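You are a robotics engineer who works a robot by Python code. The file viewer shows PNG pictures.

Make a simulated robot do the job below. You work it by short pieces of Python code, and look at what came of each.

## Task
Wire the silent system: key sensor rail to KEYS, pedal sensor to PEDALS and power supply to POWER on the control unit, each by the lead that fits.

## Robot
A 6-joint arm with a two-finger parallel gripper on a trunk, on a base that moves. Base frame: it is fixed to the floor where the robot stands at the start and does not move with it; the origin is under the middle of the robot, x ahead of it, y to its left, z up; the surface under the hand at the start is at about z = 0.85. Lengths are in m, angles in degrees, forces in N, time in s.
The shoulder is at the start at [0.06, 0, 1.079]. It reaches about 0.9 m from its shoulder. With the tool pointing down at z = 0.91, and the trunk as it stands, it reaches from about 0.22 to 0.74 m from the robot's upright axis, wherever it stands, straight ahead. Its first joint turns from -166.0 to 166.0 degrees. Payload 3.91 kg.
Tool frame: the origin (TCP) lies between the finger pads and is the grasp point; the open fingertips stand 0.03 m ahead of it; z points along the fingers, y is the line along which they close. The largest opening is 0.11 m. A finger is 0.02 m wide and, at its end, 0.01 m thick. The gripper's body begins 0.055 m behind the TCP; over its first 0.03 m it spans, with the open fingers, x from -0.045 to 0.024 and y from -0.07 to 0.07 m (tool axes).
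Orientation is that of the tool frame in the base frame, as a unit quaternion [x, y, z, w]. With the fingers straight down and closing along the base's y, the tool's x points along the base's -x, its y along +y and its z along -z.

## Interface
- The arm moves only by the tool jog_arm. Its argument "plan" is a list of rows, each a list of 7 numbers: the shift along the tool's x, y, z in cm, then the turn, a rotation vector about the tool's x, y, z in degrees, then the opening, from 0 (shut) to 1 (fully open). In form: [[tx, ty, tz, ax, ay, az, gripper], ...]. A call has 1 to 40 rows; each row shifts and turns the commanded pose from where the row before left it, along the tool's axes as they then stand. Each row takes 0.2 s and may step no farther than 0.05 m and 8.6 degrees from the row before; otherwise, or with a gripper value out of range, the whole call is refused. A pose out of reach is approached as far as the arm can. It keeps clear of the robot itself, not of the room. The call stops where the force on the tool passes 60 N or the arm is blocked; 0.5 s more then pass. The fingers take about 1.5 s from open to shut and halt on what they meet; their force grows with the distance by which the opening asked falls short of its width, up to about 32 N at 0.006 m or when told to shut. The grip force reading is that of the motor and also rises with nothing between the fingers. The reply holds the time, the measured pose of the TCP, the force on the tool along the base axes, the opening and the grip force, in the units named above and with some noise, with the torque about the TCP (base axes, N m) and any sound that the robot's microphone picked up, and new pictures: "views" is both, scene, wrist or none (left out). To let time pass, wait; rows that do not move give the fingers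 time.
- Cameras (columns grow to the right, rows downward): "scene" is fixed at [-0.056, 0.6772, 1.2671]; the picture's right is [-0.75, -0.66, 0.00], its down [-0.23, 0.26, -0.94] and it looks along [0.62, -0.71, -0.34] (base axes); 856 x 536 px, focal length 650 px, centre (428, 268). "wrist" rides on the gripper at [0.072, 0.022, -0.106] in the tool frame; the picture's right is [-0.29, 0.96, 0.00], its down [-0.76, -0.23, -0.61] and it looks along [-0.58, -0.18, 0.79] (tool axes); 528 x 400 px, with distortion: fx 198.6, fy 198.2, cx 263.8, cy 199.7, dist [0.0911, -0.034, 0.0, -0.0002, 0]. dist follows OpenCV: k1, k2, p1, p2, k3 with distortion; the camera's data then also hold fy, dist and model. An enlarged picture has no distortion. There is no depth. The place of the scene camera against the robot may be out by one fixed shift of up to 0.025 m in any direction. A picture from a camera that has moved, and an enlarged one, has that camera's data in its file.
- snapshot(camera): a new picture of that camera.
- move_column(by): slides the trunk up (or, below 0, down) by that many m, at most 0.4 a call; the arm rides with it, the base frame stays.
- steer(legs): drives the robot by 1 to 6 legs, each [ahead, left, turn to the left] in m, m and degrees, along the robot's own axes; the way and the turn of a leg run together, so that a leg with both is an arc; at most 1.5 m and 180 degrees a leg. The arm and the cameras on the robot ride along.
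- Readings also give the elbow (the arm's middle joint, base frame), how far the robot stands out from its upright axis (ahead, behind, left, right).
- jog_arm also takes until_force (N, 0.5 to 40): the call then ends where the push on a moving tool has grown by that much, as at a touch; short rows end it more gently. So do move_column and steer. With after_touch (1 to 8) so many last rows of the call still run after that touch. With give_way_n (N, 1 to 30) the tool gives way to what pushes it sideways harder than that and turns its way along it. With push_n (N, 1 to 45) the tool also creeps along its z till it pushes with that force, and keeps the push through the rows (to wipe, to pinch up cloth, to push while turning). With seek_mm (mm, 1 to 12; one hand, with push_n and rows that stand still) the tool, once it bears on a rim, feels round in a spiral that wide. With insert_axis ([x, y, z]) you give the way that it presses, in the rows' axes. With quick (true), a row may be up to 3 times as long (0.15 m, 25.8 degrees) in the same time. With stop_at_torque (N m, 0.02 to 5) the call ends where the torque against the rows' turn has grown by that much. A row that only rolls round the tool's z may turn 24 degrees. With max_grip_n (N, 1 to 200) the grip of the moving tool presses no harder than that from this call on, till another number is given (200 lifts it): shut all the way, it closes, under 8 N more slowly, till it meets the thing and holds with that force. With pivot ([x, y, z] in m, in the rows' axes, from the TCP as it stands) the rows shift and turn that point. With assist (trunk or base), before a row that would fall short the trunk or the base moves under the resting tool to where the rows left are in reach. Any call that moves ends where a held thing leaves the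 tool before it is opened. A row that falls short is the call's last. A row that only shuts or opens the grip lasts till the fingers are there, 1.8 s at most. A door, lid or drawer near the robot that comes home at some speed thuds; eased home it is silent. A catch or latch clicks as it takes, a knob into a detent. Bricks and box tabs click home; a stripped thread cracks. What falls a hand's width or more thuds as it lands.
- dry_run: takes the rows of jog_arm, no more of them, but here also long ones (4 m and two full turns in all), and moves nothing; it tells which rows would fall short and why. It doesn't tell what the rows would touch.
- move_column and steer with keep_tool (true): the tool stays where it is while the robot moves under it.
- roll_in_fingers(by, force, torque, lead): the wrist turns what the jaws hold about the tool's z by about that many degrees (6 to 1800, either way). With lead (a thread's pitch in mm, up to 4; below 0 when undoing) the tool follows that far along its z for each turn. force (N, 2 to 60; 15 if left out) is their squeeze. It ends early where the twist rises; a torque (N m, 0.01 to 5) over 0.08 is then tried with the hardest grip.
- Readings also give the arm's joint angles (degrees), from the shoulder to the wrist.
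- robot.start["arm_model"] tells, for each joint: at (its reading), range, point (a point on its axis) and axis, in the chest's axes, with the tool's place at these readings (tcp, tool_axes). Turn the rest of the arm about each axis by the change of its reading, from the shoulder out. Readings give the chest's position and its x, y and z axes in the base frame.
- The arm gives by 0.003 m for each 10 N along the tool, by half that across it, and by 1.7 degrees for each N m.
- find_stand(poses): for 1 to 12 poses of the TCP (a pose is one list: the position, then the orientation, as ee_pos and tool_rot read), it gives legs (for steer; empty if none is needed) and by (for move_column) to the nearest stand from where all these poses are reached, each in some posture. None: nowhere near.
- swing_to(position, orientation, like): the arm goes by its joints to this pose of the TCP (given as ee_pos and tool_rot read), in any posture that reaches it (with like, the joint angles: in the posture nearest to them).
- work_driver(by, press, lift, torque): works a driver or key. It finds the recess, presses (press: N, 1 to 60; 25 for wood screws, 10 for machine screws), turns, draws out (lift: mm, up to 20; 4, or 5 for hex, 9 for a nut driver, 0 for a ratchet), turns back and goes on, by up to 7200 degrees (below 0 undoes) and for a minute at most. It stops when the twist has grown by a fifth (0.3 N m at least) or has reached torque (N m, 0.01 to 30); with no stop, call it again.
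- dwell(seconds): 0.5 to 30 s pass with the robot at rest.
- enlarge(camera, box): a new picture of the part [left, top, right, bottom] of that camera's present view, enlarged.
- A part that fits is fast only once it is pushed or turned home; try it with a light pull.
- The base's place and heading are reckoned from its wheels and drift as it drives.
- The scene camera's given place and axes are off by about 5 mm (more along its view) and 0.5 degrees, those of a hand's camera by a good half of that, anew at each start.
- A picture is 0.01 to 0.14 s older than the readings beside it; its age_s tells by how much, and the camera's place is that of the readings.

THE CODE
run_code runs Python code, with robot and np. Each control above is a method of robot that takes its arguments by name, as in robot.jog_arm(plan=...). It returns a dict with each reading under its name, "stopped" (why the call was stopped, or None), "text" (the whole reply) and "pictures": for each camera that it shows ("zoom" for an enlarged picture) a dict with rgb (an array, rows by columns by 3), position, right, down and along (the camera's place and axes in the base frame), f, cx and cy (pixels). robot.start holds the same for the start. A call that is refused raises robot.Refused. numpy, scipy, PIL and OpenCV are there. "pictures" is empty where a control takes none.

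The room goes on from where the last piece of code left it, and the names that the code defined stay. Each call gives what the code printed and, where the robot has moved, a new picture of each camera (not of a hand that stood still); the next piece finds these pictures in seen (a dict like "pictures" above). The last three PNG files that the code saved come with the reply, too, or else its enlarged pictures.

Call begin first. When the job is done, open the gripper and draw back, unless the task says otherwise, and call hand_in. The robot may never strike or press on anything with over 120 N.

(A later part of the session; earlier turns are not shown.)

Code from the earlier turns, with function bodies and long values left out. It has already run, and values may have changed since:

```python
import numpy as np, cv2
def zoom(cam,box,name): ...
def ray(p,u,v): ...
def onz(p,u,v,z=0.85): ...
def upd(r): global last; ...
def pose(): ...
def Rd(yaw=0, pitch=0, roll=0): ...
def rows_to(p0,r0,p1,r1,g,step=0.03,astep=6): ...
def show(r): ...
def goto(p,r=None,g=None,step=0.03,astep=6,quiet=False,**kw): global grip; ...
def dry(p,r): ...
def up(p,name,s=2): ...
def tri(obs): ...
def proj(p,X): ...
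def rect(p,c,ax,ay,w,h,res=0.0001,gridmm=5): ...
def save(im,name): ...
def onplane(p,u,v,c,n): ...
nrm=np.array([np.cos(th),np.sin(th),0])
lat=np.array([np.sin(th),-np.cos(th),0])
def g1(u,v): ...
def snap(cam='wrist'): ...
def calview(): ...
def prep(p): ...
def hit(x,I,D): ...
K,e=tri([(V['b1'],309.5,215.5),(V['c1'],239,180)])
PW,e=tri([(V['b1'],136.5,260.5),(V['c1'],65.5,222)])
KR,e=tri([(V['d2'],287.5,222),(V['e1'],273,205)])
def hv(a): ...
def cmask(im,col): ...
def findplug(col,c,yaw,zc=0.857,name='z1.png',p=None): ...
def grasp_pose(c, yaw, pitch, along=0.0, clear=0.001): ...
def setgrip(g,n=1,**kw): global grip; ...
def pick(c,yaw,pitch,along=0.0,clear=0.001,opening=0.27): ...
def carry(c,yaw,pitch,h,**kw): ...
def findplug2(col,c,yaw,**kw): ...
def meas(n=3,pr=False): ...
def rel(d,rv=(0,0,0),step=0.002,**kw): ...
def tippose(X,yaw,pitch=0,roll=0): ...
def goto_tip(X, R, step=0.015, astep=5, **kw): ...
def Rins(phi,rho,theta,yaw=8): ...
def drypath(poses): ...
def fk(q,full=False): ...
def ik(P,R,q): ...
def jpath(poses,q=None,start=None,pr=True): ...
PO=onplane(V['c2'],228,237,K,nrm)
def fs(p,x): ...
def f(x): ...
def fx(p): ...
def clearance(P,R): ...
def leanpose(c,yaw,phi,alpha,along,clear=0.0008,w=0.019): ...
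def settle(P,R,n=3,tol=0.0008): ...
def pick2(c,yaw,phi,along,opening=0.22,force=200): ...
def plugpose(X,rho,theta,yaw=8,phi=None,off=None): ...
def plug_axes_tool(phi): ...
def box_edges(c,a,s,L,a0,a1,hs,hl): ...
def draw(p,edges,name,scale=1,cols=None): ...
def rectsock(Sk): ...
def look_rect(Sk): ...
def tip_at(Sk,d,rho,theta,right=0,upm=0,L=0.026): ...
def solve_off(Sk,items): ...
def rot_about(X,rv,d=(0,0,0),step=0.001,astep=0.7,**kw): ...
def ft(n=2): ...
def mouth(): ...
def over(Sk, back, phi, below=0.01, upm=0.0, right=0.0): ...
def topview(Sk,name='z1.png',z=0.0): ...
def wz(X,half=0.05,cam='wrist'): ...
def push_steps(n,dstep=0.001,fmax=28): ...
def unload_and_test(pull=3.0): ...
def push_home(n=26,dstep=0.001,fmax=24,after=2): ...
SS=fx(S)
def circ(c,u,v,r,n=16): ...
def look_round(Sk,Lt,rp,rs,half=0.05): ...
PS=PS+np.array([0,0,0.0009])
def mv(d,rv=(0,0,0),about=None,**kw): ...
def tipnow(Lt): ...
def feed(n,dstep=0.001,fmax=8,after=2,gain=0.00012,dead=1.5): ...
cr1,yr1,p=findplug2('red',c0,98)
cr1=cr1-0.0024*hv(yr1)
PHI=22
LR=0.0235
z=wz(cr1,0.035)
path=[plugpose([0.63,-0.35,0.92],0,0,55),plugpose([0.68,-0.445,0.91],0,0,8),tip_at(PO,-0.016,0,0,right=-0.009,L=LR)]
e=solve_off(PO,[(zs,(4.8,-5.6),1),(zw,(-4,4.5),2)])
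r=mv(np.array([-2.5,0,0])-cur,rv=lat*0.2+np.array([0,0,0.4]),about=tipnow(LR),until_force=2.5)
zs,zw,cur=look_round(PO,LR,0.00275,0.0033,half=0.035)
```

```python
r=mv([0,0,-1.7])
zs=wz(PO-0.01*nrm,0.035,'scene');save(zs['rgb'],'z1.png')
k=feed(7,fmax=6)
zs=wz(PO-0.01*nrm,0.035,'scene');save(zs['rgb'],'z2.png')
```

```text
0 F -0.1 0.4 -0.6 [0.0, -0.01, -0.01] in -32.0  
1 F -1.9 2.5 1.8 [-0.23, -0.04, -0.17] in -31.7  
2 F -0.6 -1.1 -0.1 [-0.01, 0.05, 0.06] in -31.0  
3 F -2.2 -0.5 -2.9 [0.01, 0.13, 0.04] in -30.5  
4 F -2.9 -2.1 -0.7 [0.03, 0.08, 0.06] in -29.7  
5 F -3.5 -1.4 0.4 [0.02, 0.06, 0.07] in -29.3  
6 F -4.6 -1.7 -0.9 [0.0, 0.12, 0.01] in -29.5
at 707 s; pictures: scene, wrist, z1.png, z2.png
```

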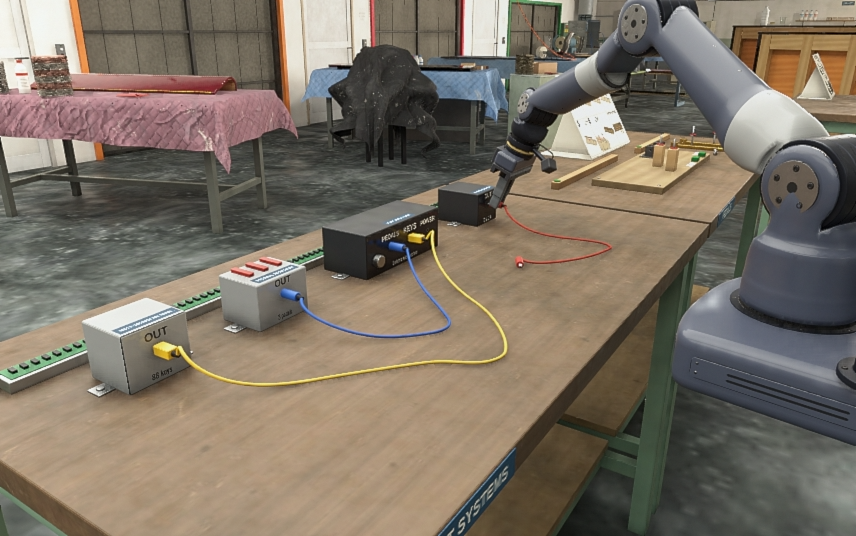

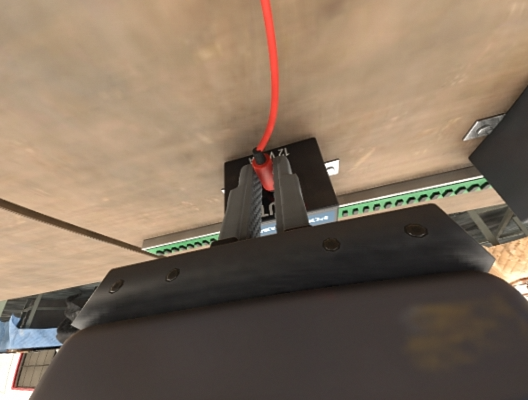

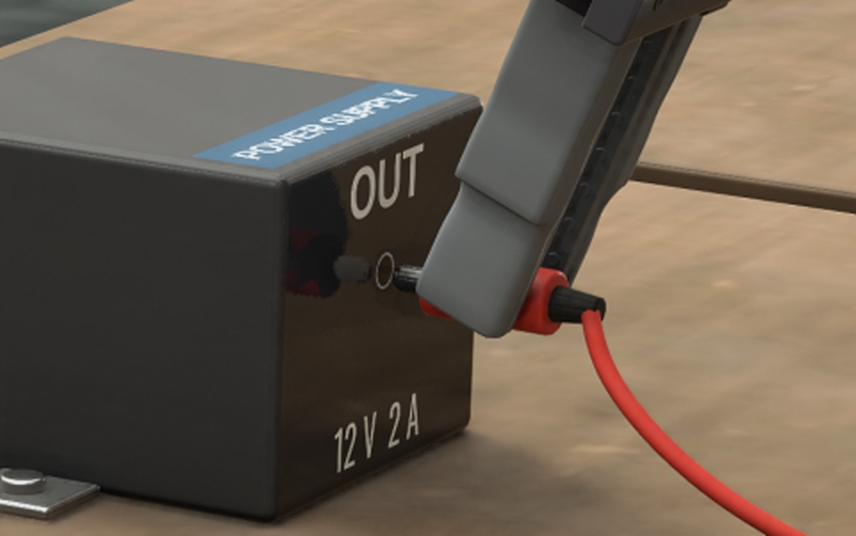

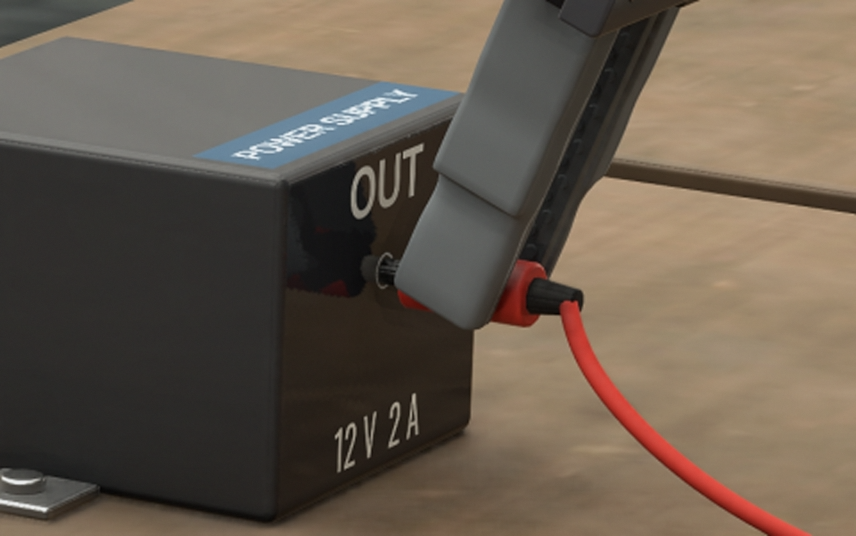

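```python
k=feed(20,fmax=20)
zs=wz(PO-0.01*nrm,0.035,'scene');save(zs['rgb'],'z1.png')
p=topview(PO,'z2.png')
```

```text
0 F -5.7 -2.5 1.7 [0.05, 0.11, 0.05] in -28.5  
1 F -7.1 -1.9 1.5 [0.03, 0.16, 0.02] in -27.7  
2 F -8.5 -1.0 0.9 [-0.01, 0.18, 0.02] in -27.2  
3 F -10.3 -0.2 -0.5 [-0.06, 0.25, 0.01] in -26.8  
4 F -9.8 -1.5 -0.6 [-0.04, 0.27, 0.01] in -26.6  
5 F -8.9 -1.4 0.3 [-0.02, 0.23, 0.02] in -23.8  
6 F -9.2 -0.1 0.0 [0.01, 0.23, 0.02] in -23.7 ['heard: snap'] 
7 F -8.1 -1.4 0.1 [-0.03, 0.21, 0.03] in -21.9  
8 F -11.4 0.3 1.6 [-0.06, 0.22, -0.04] in -22.4  
9 F -10.0 0.8 0.1 [-0.02, 0.27, -0.03] in -22.4  
10 F -17.9 -1.5 1.5 [-0.01, 0.39, 0.03] in -22.3
at 714 s; pictures: scene, wrist, z1.png, z2.png
```

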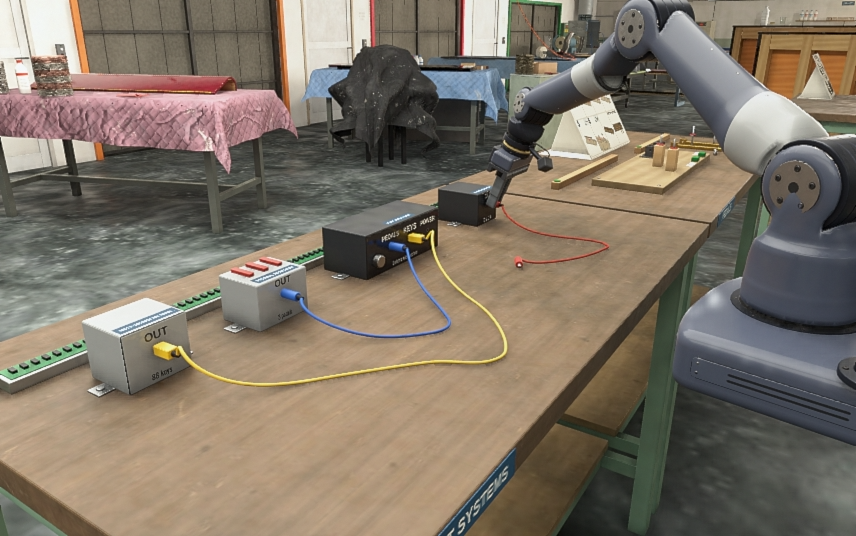

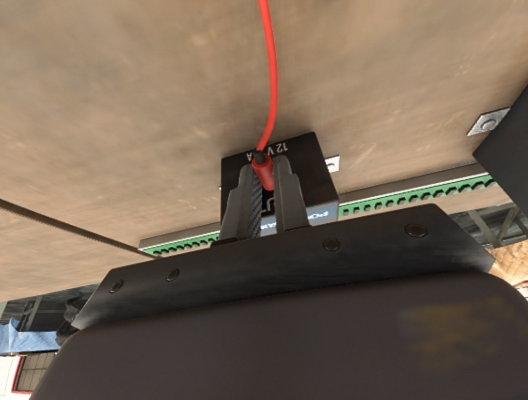

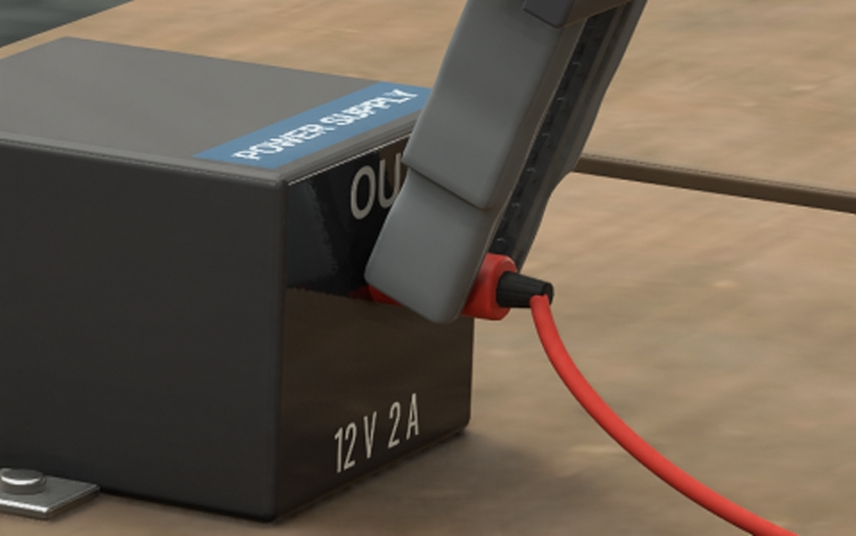

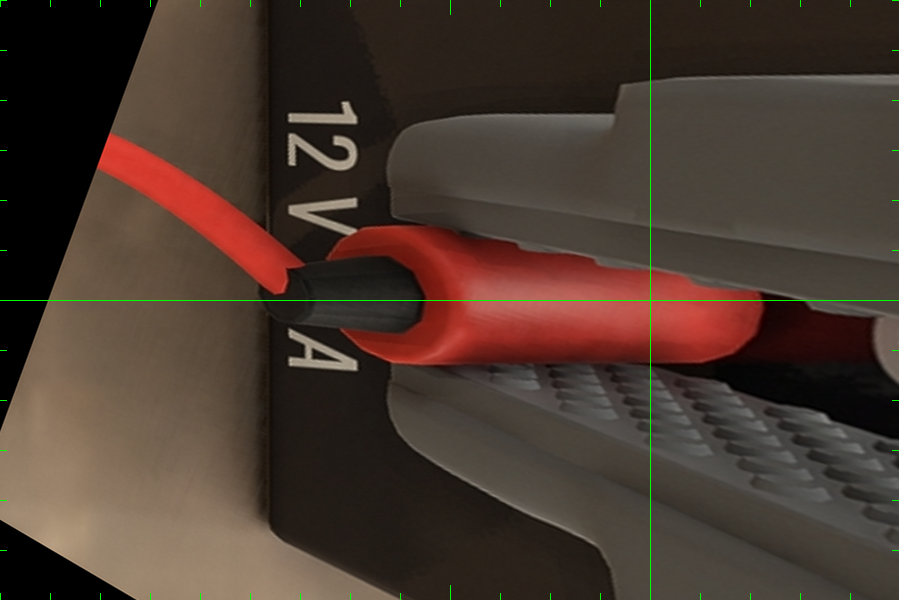

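```python
unload_and_test(2.0)
r=setgrip(0.25,3)
r=rel([0,0,0.055]-0.008*nrm,step=0.006,until_force=3);show(r)
zs=wz(PO-0.01*nrm,0.035,'scene');save(zs['rgb'],'z2.png')
c0=onz(SS,519,262,0.857);print(c0)
r=goto([0.62,-0.36,0.99],Rd(50,10),quiet=True)
r=goto([c0[0],c0[1]-0.01,0.96],Rd(110,5),g=0.6)
upd(robot.dwell(seconds=0.5))
pz=wz(c0,0.07)
save(rect(pz,c0,[0,-1,0],[-1,0,0],0.12,0.12,res=0.00015,gridmm=10),'z1.png')
```

```text
0 F in -16.3 in -22.2 [] | 1 F in -10.3 in -22.3 [] | 2 F in -10.4 in -22.4 [] | 3 F in -6.9 in -22.5 [] | 4 F in -6.7 in -22.6 [] | 5 F in -4.5 in -22.6 [] | 6 F in -5.1 in -22.6 [] | 7 F in -1.6 in -22.7 [] | 8 F in 4.1 in -22.9 [] | 
F in/right/up 4.0 1.6 0.2  T about in/right/up -0.05 0.16 -0.05 p [0.737, -0.4609, 0.9208]
F in/right/up -2.6 -0.5 2.8  T about in/right/up 0.03 0.00 0.03 p [0.7372, -0.4611, 0.921]
t 726.7 stop None p [0.7281, -0.461, 0.9746] F [-0.8, -0.4, 0.6] T [0.0, -0.02, -0.01] w 0.0273 gf 0.0
   ypr [  8.29 -22.19   0.01] J [22.8, 59.1, 0.0, 48.0, 13.9, 54.4, -37.1]
[ 0.5459 -0.2634  0.857 ]
t 731.6 stop None p [0.5468, -0.2739, 0.9605] F [0.4, 0.2, -0.2] T [0.04, 0.02, -0.01] w 0.0663 gf 0.1
   ypr [109.87  -5.08   0.34] J [6.7, 39.4, 0.0, 85.0, 5.2, 58.1, -119.2]
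at 732 s; pictures: scene, wrist, z2.png, z1.png
```

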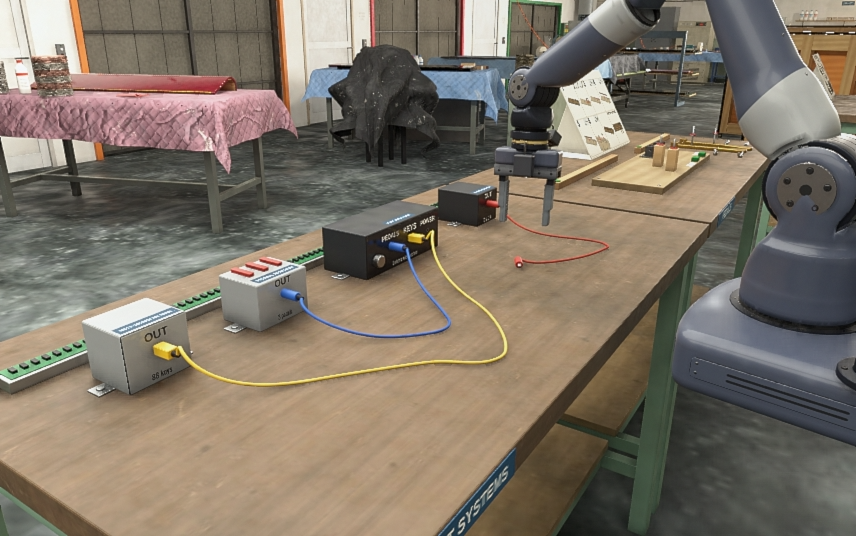

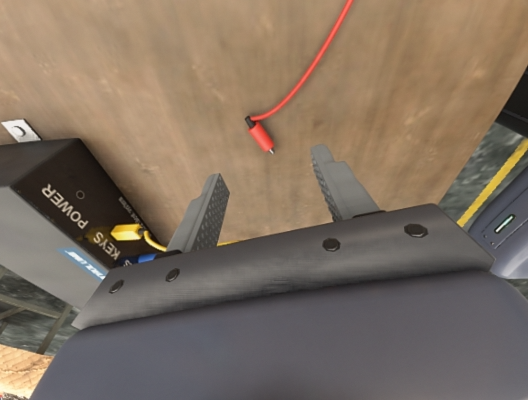

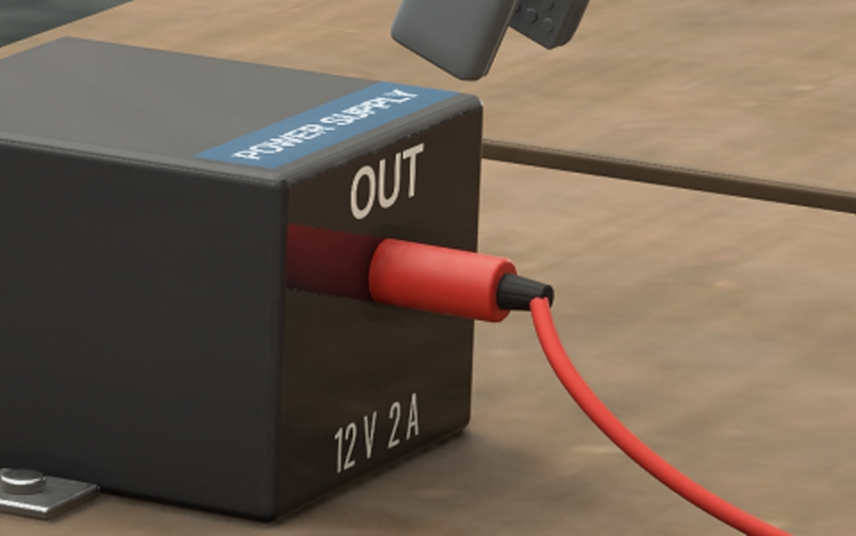

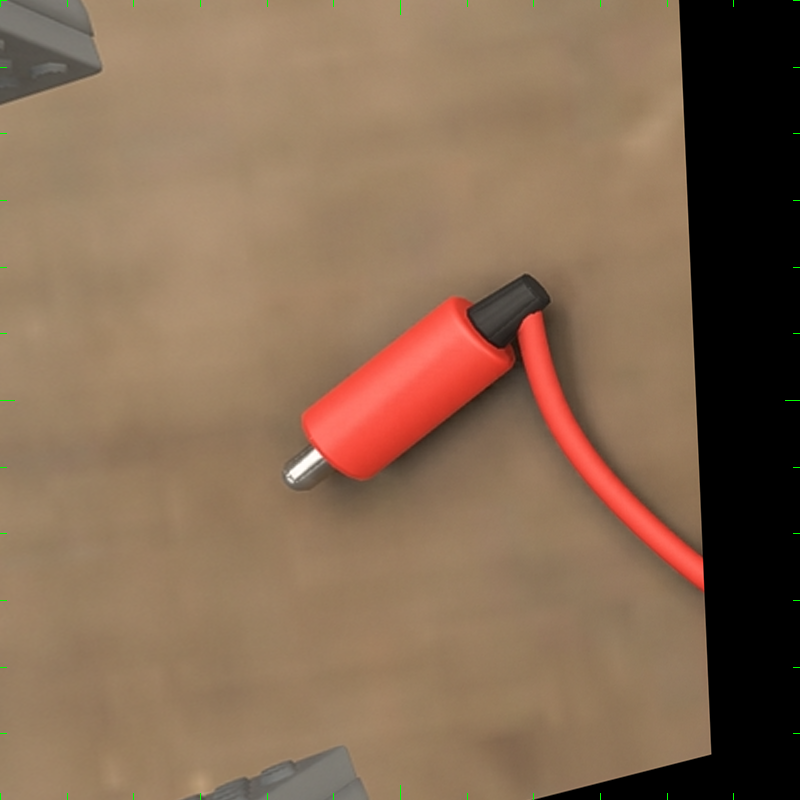

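```python
c0=c0+np.array([0.0018,-0.0012,0])
poses=[(grasp_pose(c0,128,12)[0]+[0,0,0.04],Rd(128,12)),leanpose(c0,128,20,0,-0.008)[:2]]
jpath(poses)
r=goto(*poses[0],g=0.3,step=0.015)
cr2,yr2,p=findplug2('red',c0,128)
```

```text
[   8.   47.    0.   80.   10.   62. -141.] err 0.000 maxstep 7.0 max|j5,j6,j7| [ 10.  62. 141.] min|j6| 58.0
[  10.   55.    0.   75.   15.   66. -146.] err 0.000 maxstep 4.0 max|j5,j6,j7| [ 15.  66. 146.] min|j6| 62.0
t 733.5 stop None p [0.5517, -0.2697, 0.9219] F [0.3, 0.6, 0.3] T [0.0, -0.01, 0.01] w 0.0332 gf 0.1
   ypr [128.02 -11.71  -0.17] J [7.7, 46.7, 0.0, 80.8, 9.5, 61.2, -140.6]
red centre [ 0.546  -0.2641  0.857 ] yaw 128.4 size mm 32.0 14.0
at 733 s; pictures: scene, wrist, z1.png
```

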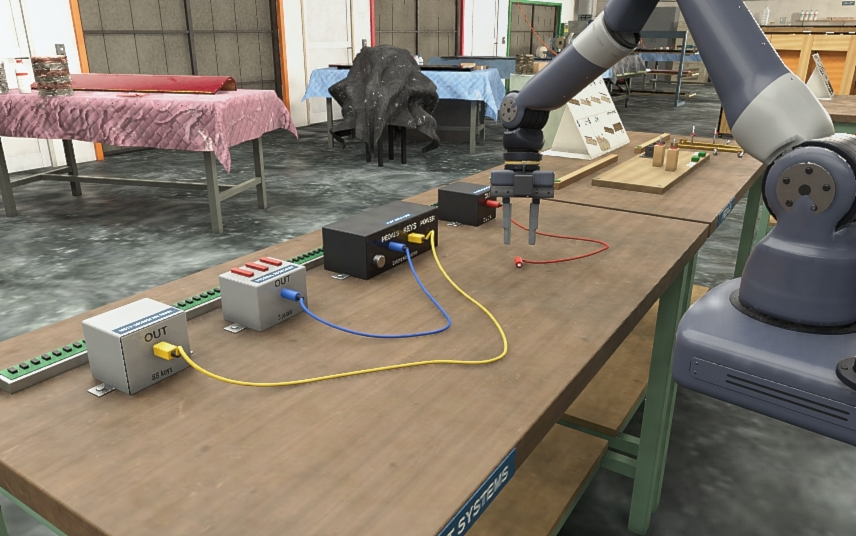

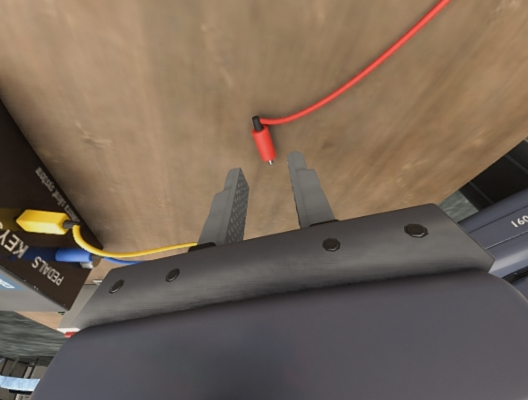

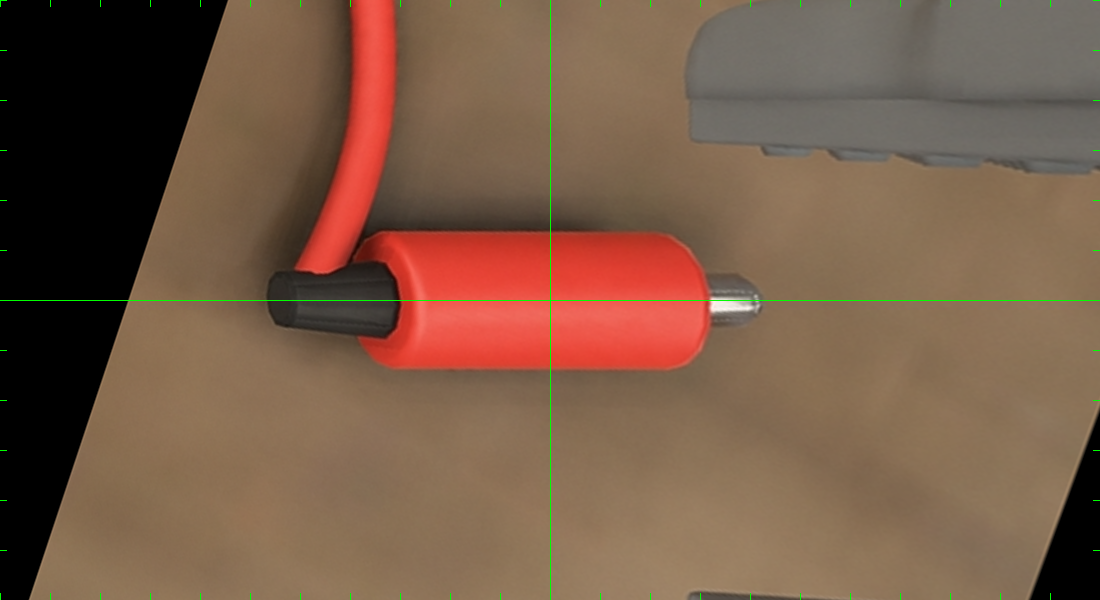

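```python
cr2=cr2-0.0023*hv(yr2)
PHI=20
ct=pick2(cr2,yr2,PHI,-0.0088,opening=0.2)
r=rel([0,0,0.04],step=0.008);show(r)
path=[plugpose([0.59,-0.26,0.915],0,0,70),plugpose([0.645,-0.228,0.905],0,0,8),tip_at(PW,-0.016,0,0,right=-0.008,L=LR)]
jpath(path)
for P,R in path[:2]:
    r=goto(P,R,step=0.012,astep=4,quiet=True)
r=goto(*path[2],step=0.005,until_force=3)
zs,zw,cur=look_round(PW,LR,0.00275,0.0033)
```

```text
body to face 0.0994 to bench 0.0749; cam to face 0.107 to bench 0.0827; 
settle 2 err mm [ 0.2 -0.3  1.6] deg [-0.09  0.32  0.34]
settle 2 err mm [ 0.8 -0.4  0.5] deg [-0.04  0.09 -0.22]
t 745.0 stop stopped in row 10: the force on the tool changed by as much as was asked; the commanded pose now lies on the row's line, as far along as the tool got p [0.5531, -0.2737, 0.8836] F [-0.3, 0.3, 0.1] T [0.02, 0.05, 0.02] w 0.0223 gf 0.0
   ypr [128.66 -19.98  -0.11] J [10.4, 54.5, 0.0, 75.8, 14.6, 65.5, -146.5]
t 746.7 stop None p [0.5531, -0.2731, 0.8818] F [0.5, -0.4, -0.1] T [0.02, 0.04, 0.02] w 0.0121 gf 31.9
   ypr [128.34 -19.99  -0.05] J [10.4, 54.4, 0.0, 75.9, 14.6, 65.5, -146.3]
target [ 0.5534 -0.2735  0.8821]
centre in tool [-0.0001  0.      0.0264]
t 748.3 stop None p [0.5524, -0.2743, 0.9221] F [0.7, -0.1, 0.5] T [-0.03, 0.01, -0.03] w 0.0121 gf 32.5
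   ypr [128.34 -19.99  -0.05] J [10.4, 50.0, 0.0, 75.6, 14.1, 69.9, -145.0]
[ 11.  45.   0.  82.  25.  53. -97.] err 0.000 maxstep 5.0 max|j5,j6,j7| [ 25.  70. 145.] min|j6| 53.0
[  0.  45.   0.  84.   5.  31. -12.] err 0.000 maxstep 9.0 max|j5,j6,j7| [26. 53. 97.] min|j6| 31.0
[-2. 51.  0. 75.  4. 34. -9.] err 0.000 maxstep 5.0 max|j5,j6,j7| [ 5. 34. 12.] min|j6| 31.0
t 758.3 stop None p [0.6758, -0.2097, 0.9188] F [0.6, 0.3, 0.2] T [0.02, 0.01, 0.01] w 0.0121 gf 32.7
   ypr [  7.87 -19.71  -0.44] J [-2.0, 51.0, 0.0, 74.4, 2.8, 35.0, -7.6]
tip rel socket mm in/right/up [-14.6  -8.3  -1. ] axis in/right/up [ 1.      0.0048 -0.0051]
scene px: socket [361.5 252.5] tip [404.5 282. ]  wrist px(2x): socket [567.1 556.5] back centre [477.8 107.9] boot end [428.6  -3.8]
at 759 s; pictures: scene, wrist, z1.png, z2.png, z3.png
```

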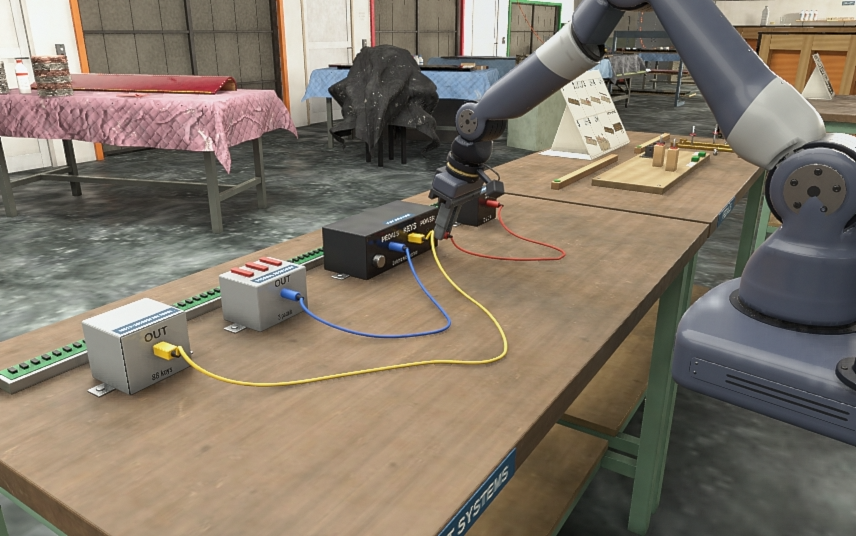

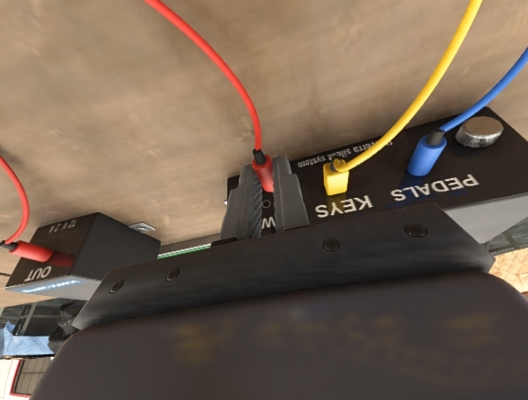

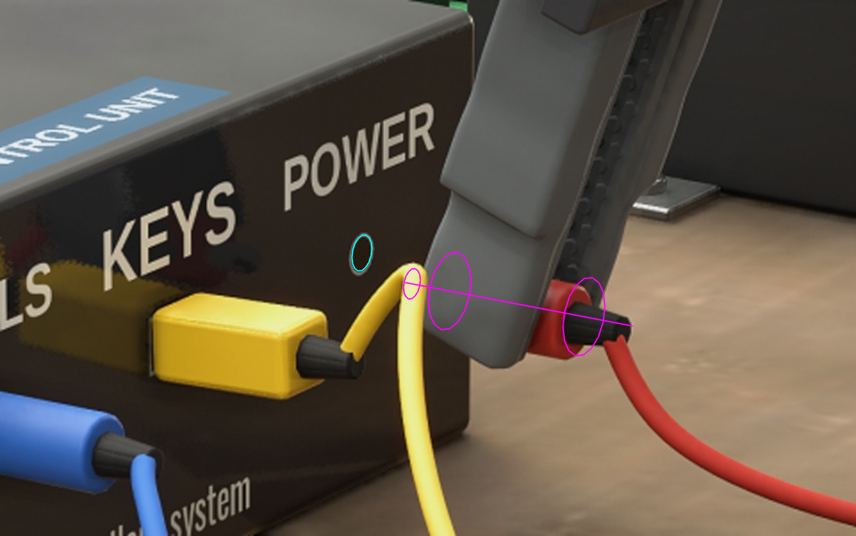

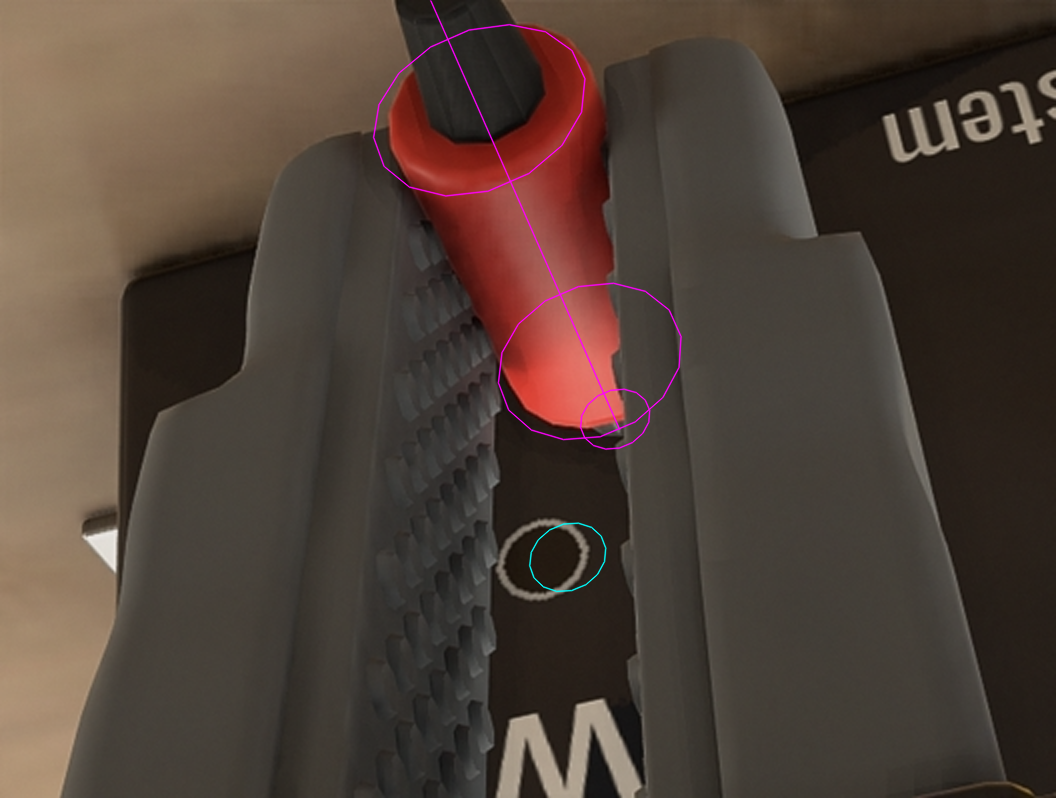

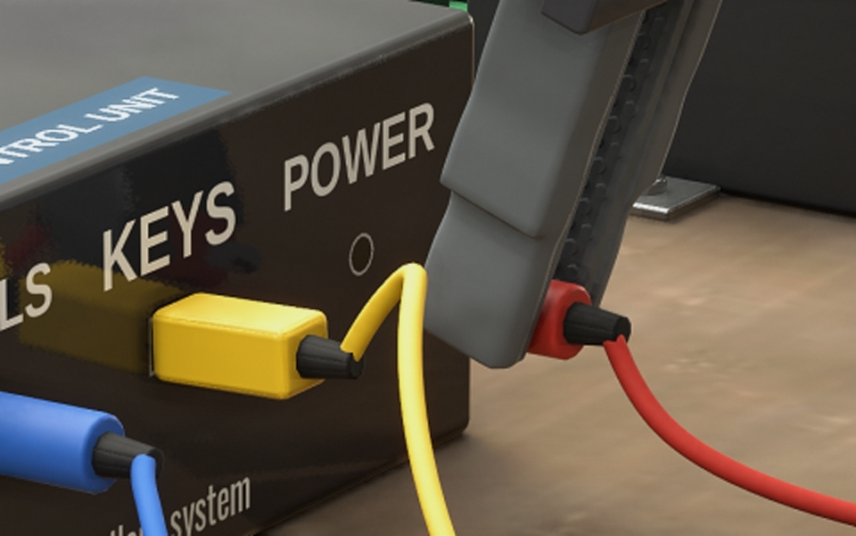

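```python
e=solve_off(PW,[(zs,(8,-3),1),(zw,(-28,6),2)])
cur=cur-e;print('tip now',cur)
r=mv(np.array([-2.5,0,-0.4])-cur,rv=lat*0.3+np.array([0,0,0.4]),about=tipnow(LR),until_force=2.5);show(r)
zs,zw,cur=look_round(PW,LR,0.00275,0.0033,half=0.035)
```

```text
socket offset mm in/right/up [-0.14  2.4   0.01] res [-0.01 -0.02 -0.01 -0.03]
tip now [-14.4164 -10.6898  -0.9686]
t 761.8 stop None p [0.6899, -0.2194, 0.9185] F [0.2, 0.6, -0.4] T [0.02, 0.0, 0.03] w 0.0121 gf 32.3
   ypr [  8.38 -19.99   0.04] J [-0.8, 52.6, 0.0, 71.3, 4.2, 36.4, -10.2]
tip rel socket mm in/right/up [-1.6  2.9 -0.7] axis in/right/up [ 1.     -0.0065 -0.0004]
scene px: socket [372.2 263.2] tip [388.5 264.6]  wrist px(2x): socket [589.5 483.3] back centre [413.1 164.7] boot end [365.8  57.3]
at 762 s; pictures: scene, wrist, z1.png, z2.png, z3.png
```

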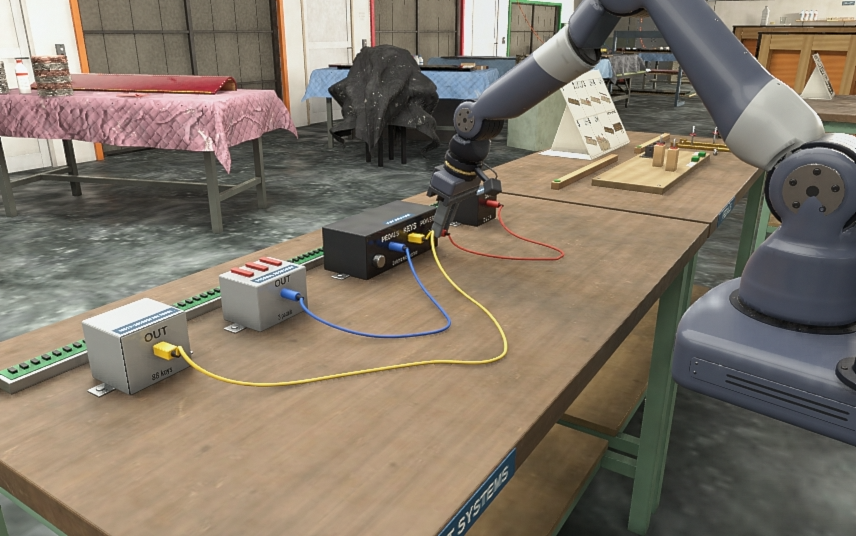

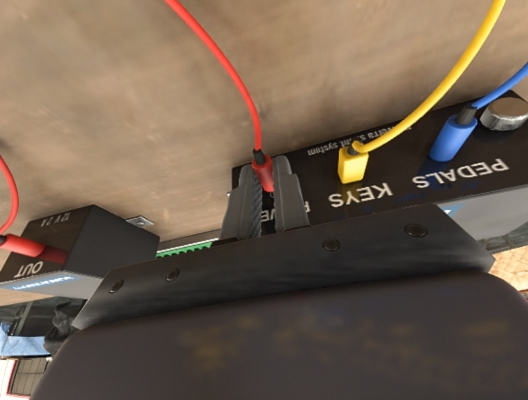

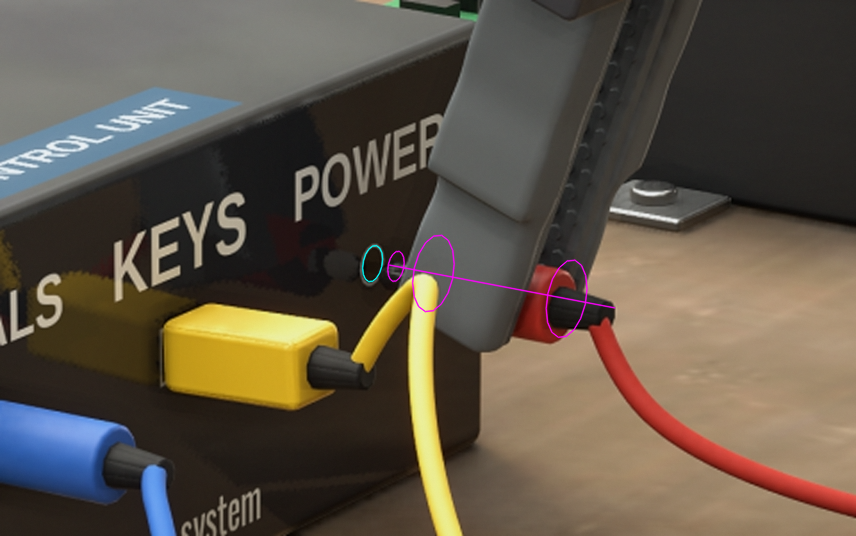

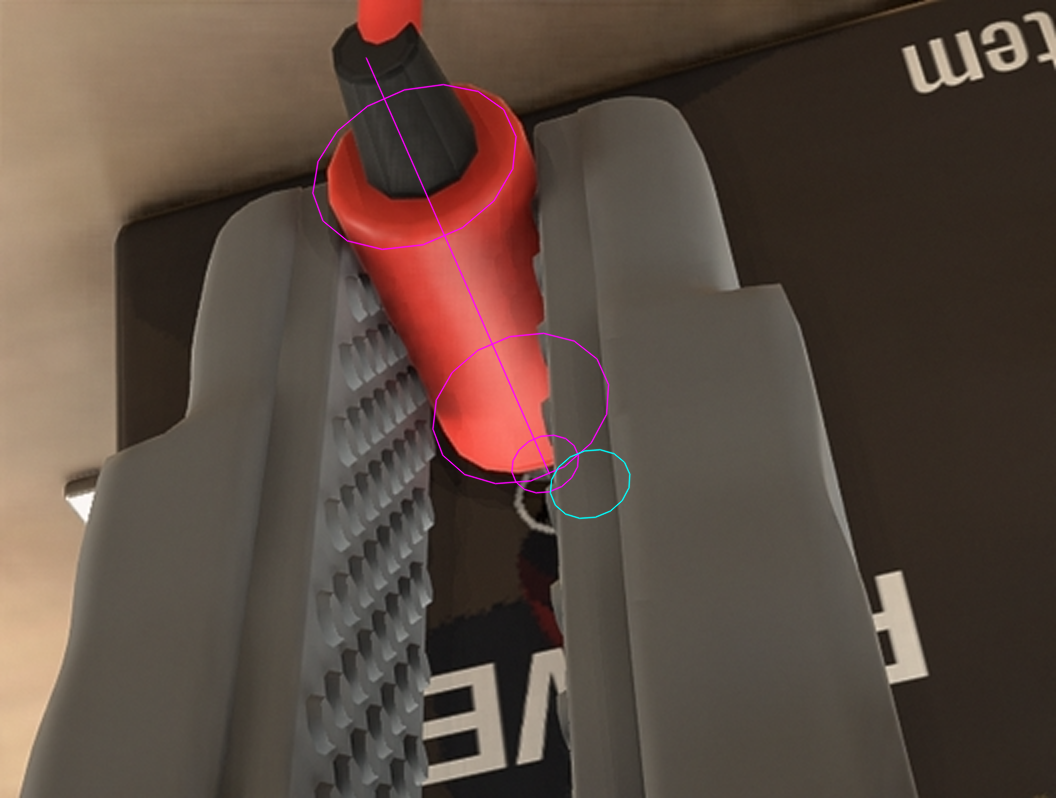

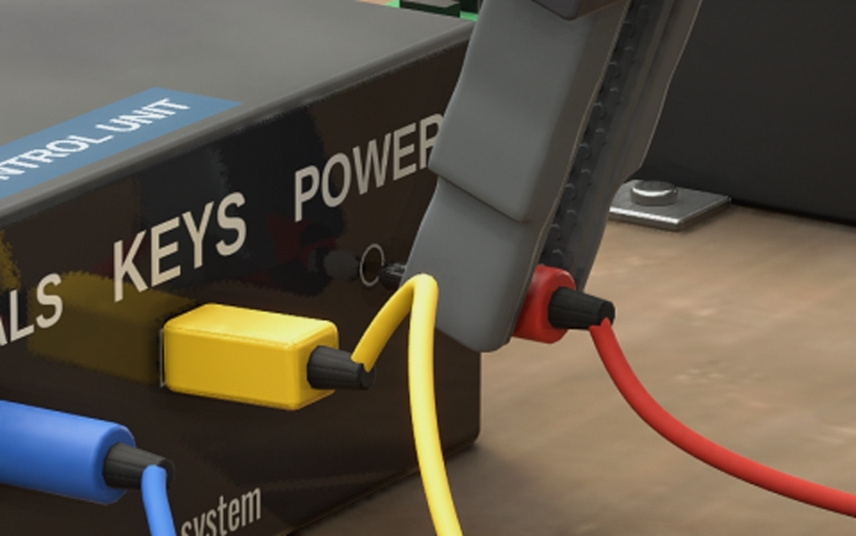

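```python
r=mv([0,0.2,1.0])
k=feed(7,fmax=6)
zs=wz(PW-0.01*nrm,0.035,'scene');save(zs['rgb'],'z1.png')
```

```text
0 F -0.7 0.8 -0.2 [-0.02, -0.03, -0.03] in -33.6  
1 F -0.1 0.2 0.4 [-0.03, 0.0, 0.02] in -32.2  
2 F -0.9 0.1 -0.6 [-0.03, -0.01, -0.02] in -31.8  
3 F -0.8 -1.6 0.4 [0.01, 0.05, 0.02] in -30.0  
4 F -2.2 0.6 0.9 [0.03, 0.02, 0.01] in -29.5  
5 F -4.1 -1.6 1.5 [0.02, 0.02, 0.02] in -29.3  
6 F -5.3 -1.1 2.3 [0.02, 0.04, 0.03] in -27.8
at 767 s; pictures: scene, wrist, z1.png
```

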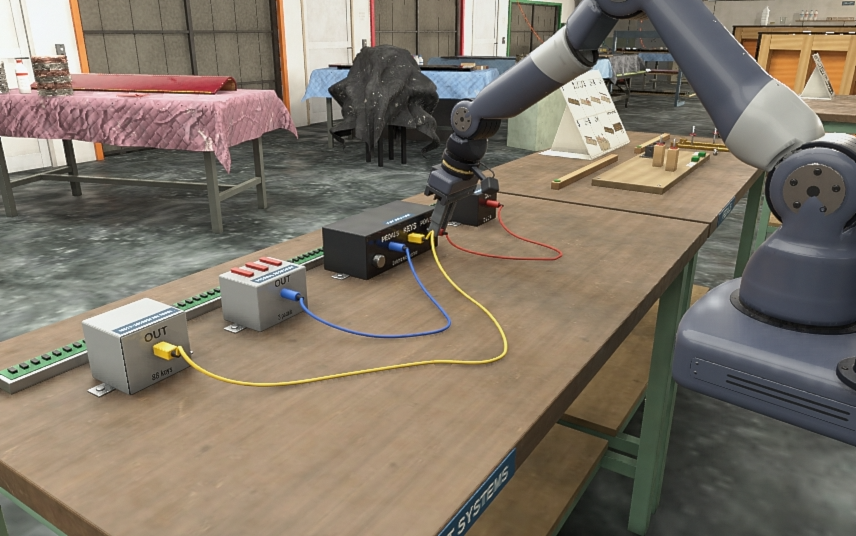

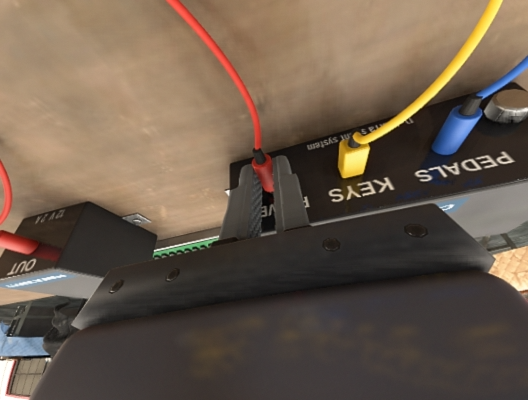

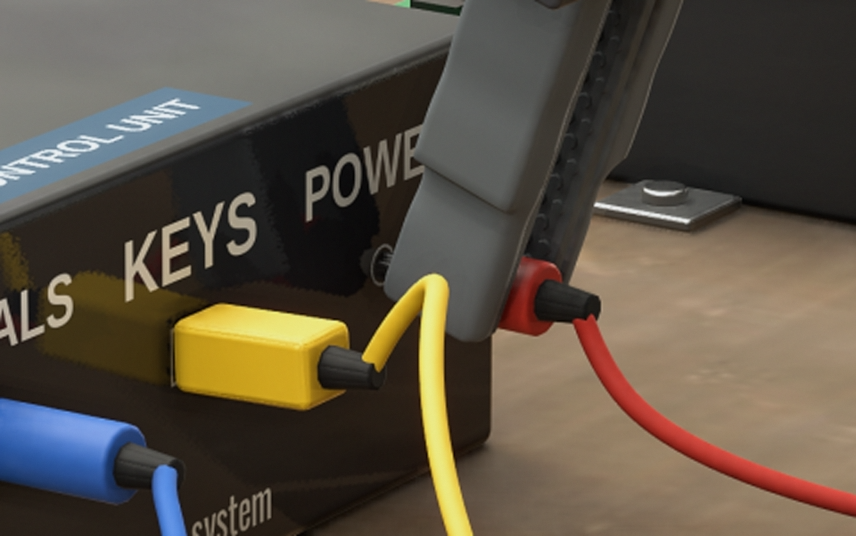

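```python
k=feed(20,fmax=20)
if k is not None:
    unload_and_test(2.0)
zs=wz(PW-0.01*nrm,0.035,'scene');save(zs['rgb'],'z1.png')
```

```text
0 F -6.3 -0.8 0.8 [0.03, 0.14, 0.06] in -27.5  
1 F -7.4 -0.7 1.1 [-0.05, 0.18, 0.0] in -27.2  
2 F -8.3 1.7 1.6 [-0.06, 0.14, -0.03] in -27.9  
3 F -11.2 0.4 2.9 [-0.06, 0.18, 0.02] in -25.8  
4 F -10.7 0.8 3.3 [-0.04, 0.2, -0.03] in -25.6  
5 F -12.6 1.0 0.7 [-0.06, 0.26, 0.01] in -25.3  
6 F -8.7 -1.3 -0.1 [-0.01, 0.23, -0.01] in -24.0  
7 F -9.0 -1.3 2.2 [-0.02, 0.17, 0.02] in -23.8  
8 F -9.2 -0.1 0.5 [-0.02, 0.23, -0.02] in -22.5 ['heard: snap'] 
9 F -11.7 -2.0 0.6 [-0.01, 0.32, 0.07] in -21.3  
10 F -12.0 -1.7 1.4 [0.0, 0.29, 0.05] in -21.3  
11 F -14.3 3.0 0.9 [-0.13, 0.32, -0.09] in -21.2  
12 F -18.5 0.2 1.8 [-0.08, 0.44, -0.04] in -21.0  
0 F in -16.4 in -21.0 [] | 1 F in -14.5 in -21.0 [] | 2 F in -14.4 in -21.1 [] | 3 F in -10.4 in -21.2 [] | 4 F in -9.0 in -21.2 [] | 5 F in -5.9 in -21.3 [] | 6 F in -5.5 in -21.4 [] | 7 F in -3.8 in -21.4 [] | 8 F in -2.8 in -21.5 [] | 9 F in 2.9 in -21.6 [] | 
F in/right/up 1.9 -0.5 -1.3  T about in/right/up -0.01 0.01 0.02 p [0.7028, -0.2175, 0.9197]
F in/right/up -2.7 -0.3 0.8  T about in/right/up 0.03 -0.05 0.02 p [0.7029, -0.2175, 0.9199]
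at 784 s; pictures: scene, wrist, z1.png
```

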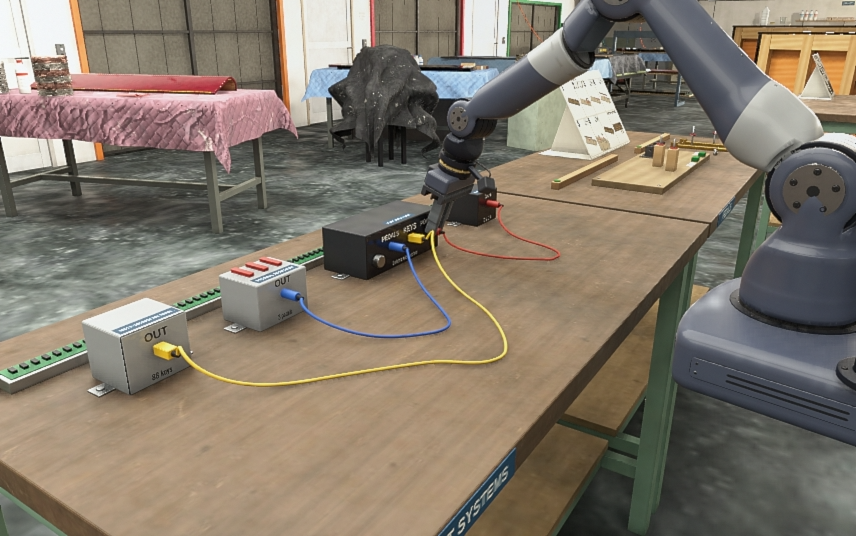

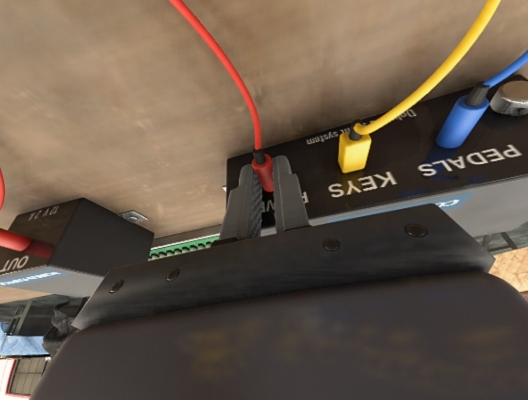

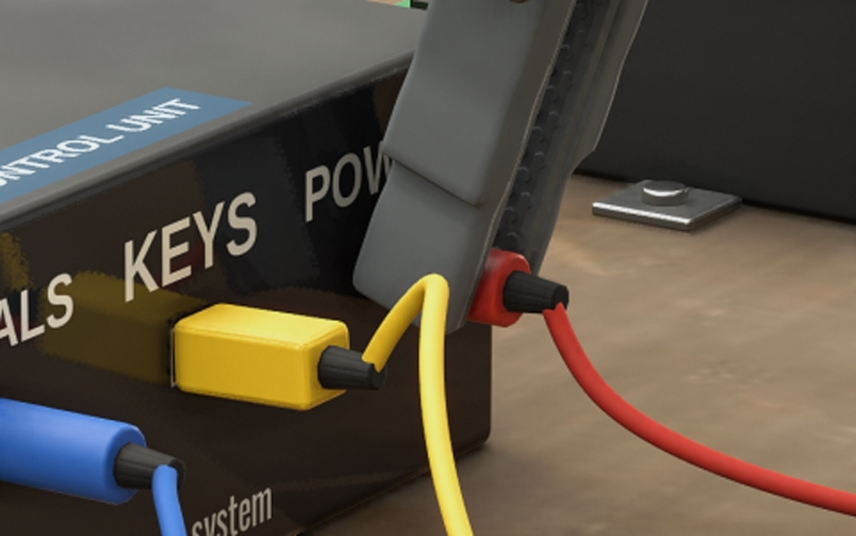

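```python
r=setgrip(0.22,3)
r=rel([0,0,0.06]-0.01*nrm,step=0.006,until_force=3);show(r)
r=goto([0.63,-0.17,1.03],Rd(8,10),g=1.0,quiet=True)
upd(robot.dwell(seconds=0.5))
zt_=wz(K-0.015*nrm,0.11);save(rect(zt_,K-0.03*nrm,lat,-nrm,0.2,0.1,res=0.0002),'z3.png')
r=goto([0.45,-0.30,1.15],Rd(8,0),g=1.0)
r=upd(robot.dwell(seconds=8));print(r['text'])
ims=[wz(X-0.012*nrm,h,'scene')['rgb'] for X,h in [(KR,0.055),(PS,0.06),(K,0.09),(PO,0.06)]]
save(np.vstack([np.hstack(ims[:2]),np.hstack(ims[2:])]),'z1.png')
```

```text
t 787.5 stop None p [0.6927, -0.2181, 0.9795] F [0.7, -0.3, 0.8] T [-0.04, -0.01, 0.01] w 0.0242 gf 0.1
   ypr [  8.5  -20.1    0.01] J [-0.7, 47.3, 0.0, 69.0, 3.7, 43.8, -9.7]
t 792.2 stop None p [0.4508, -0.2977, 1.1503] F [0.2, 0.4, 0.6] T [-0.02, -0.02, 0.03] w 0.1099 gf 0.1
   ypr [ 8.02  0.01 -0.11] J [9.5, 11.3, 0.0, 88.5, -0.1, 80.2, -17.2]
time_s: 800.2
ee_pos: [0.4508, -0.2977, 1.1503]
tool_rot: [-0.07, 0.998, -0.001, 0.0]
wrist_force: [0.1, -0.5, -0.4]
mean force: [-0.02, 0.0, 0.03]
wrist_torque: [0.0, 0.01, -0.03]
grip_width: 0.1099
grasp_force: 0.1
joint angles: [9.5, 11.3, 0.0, 88.5, -0.1, 80.2, -17.1]
elbow: [0.1256, -0.2453, 1.4434]
trunk travel left (down, up): [-0.519, 0.071]
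robot x, y, heading: [0.0263, -0.2361, 0.4]
stands out: [0.47, 0.296, 0.296, 0.296]
chest position: [0.0279, -0.2381, 1.0795]
chest axes: [[1.0, 0.0052, -0.0004], [-0.0052, 1.0, -0.0003], [0.0004, 0.0003, 1.0]]
at 800 s; pictures: scene, wrist, z3.png, z1.png
```

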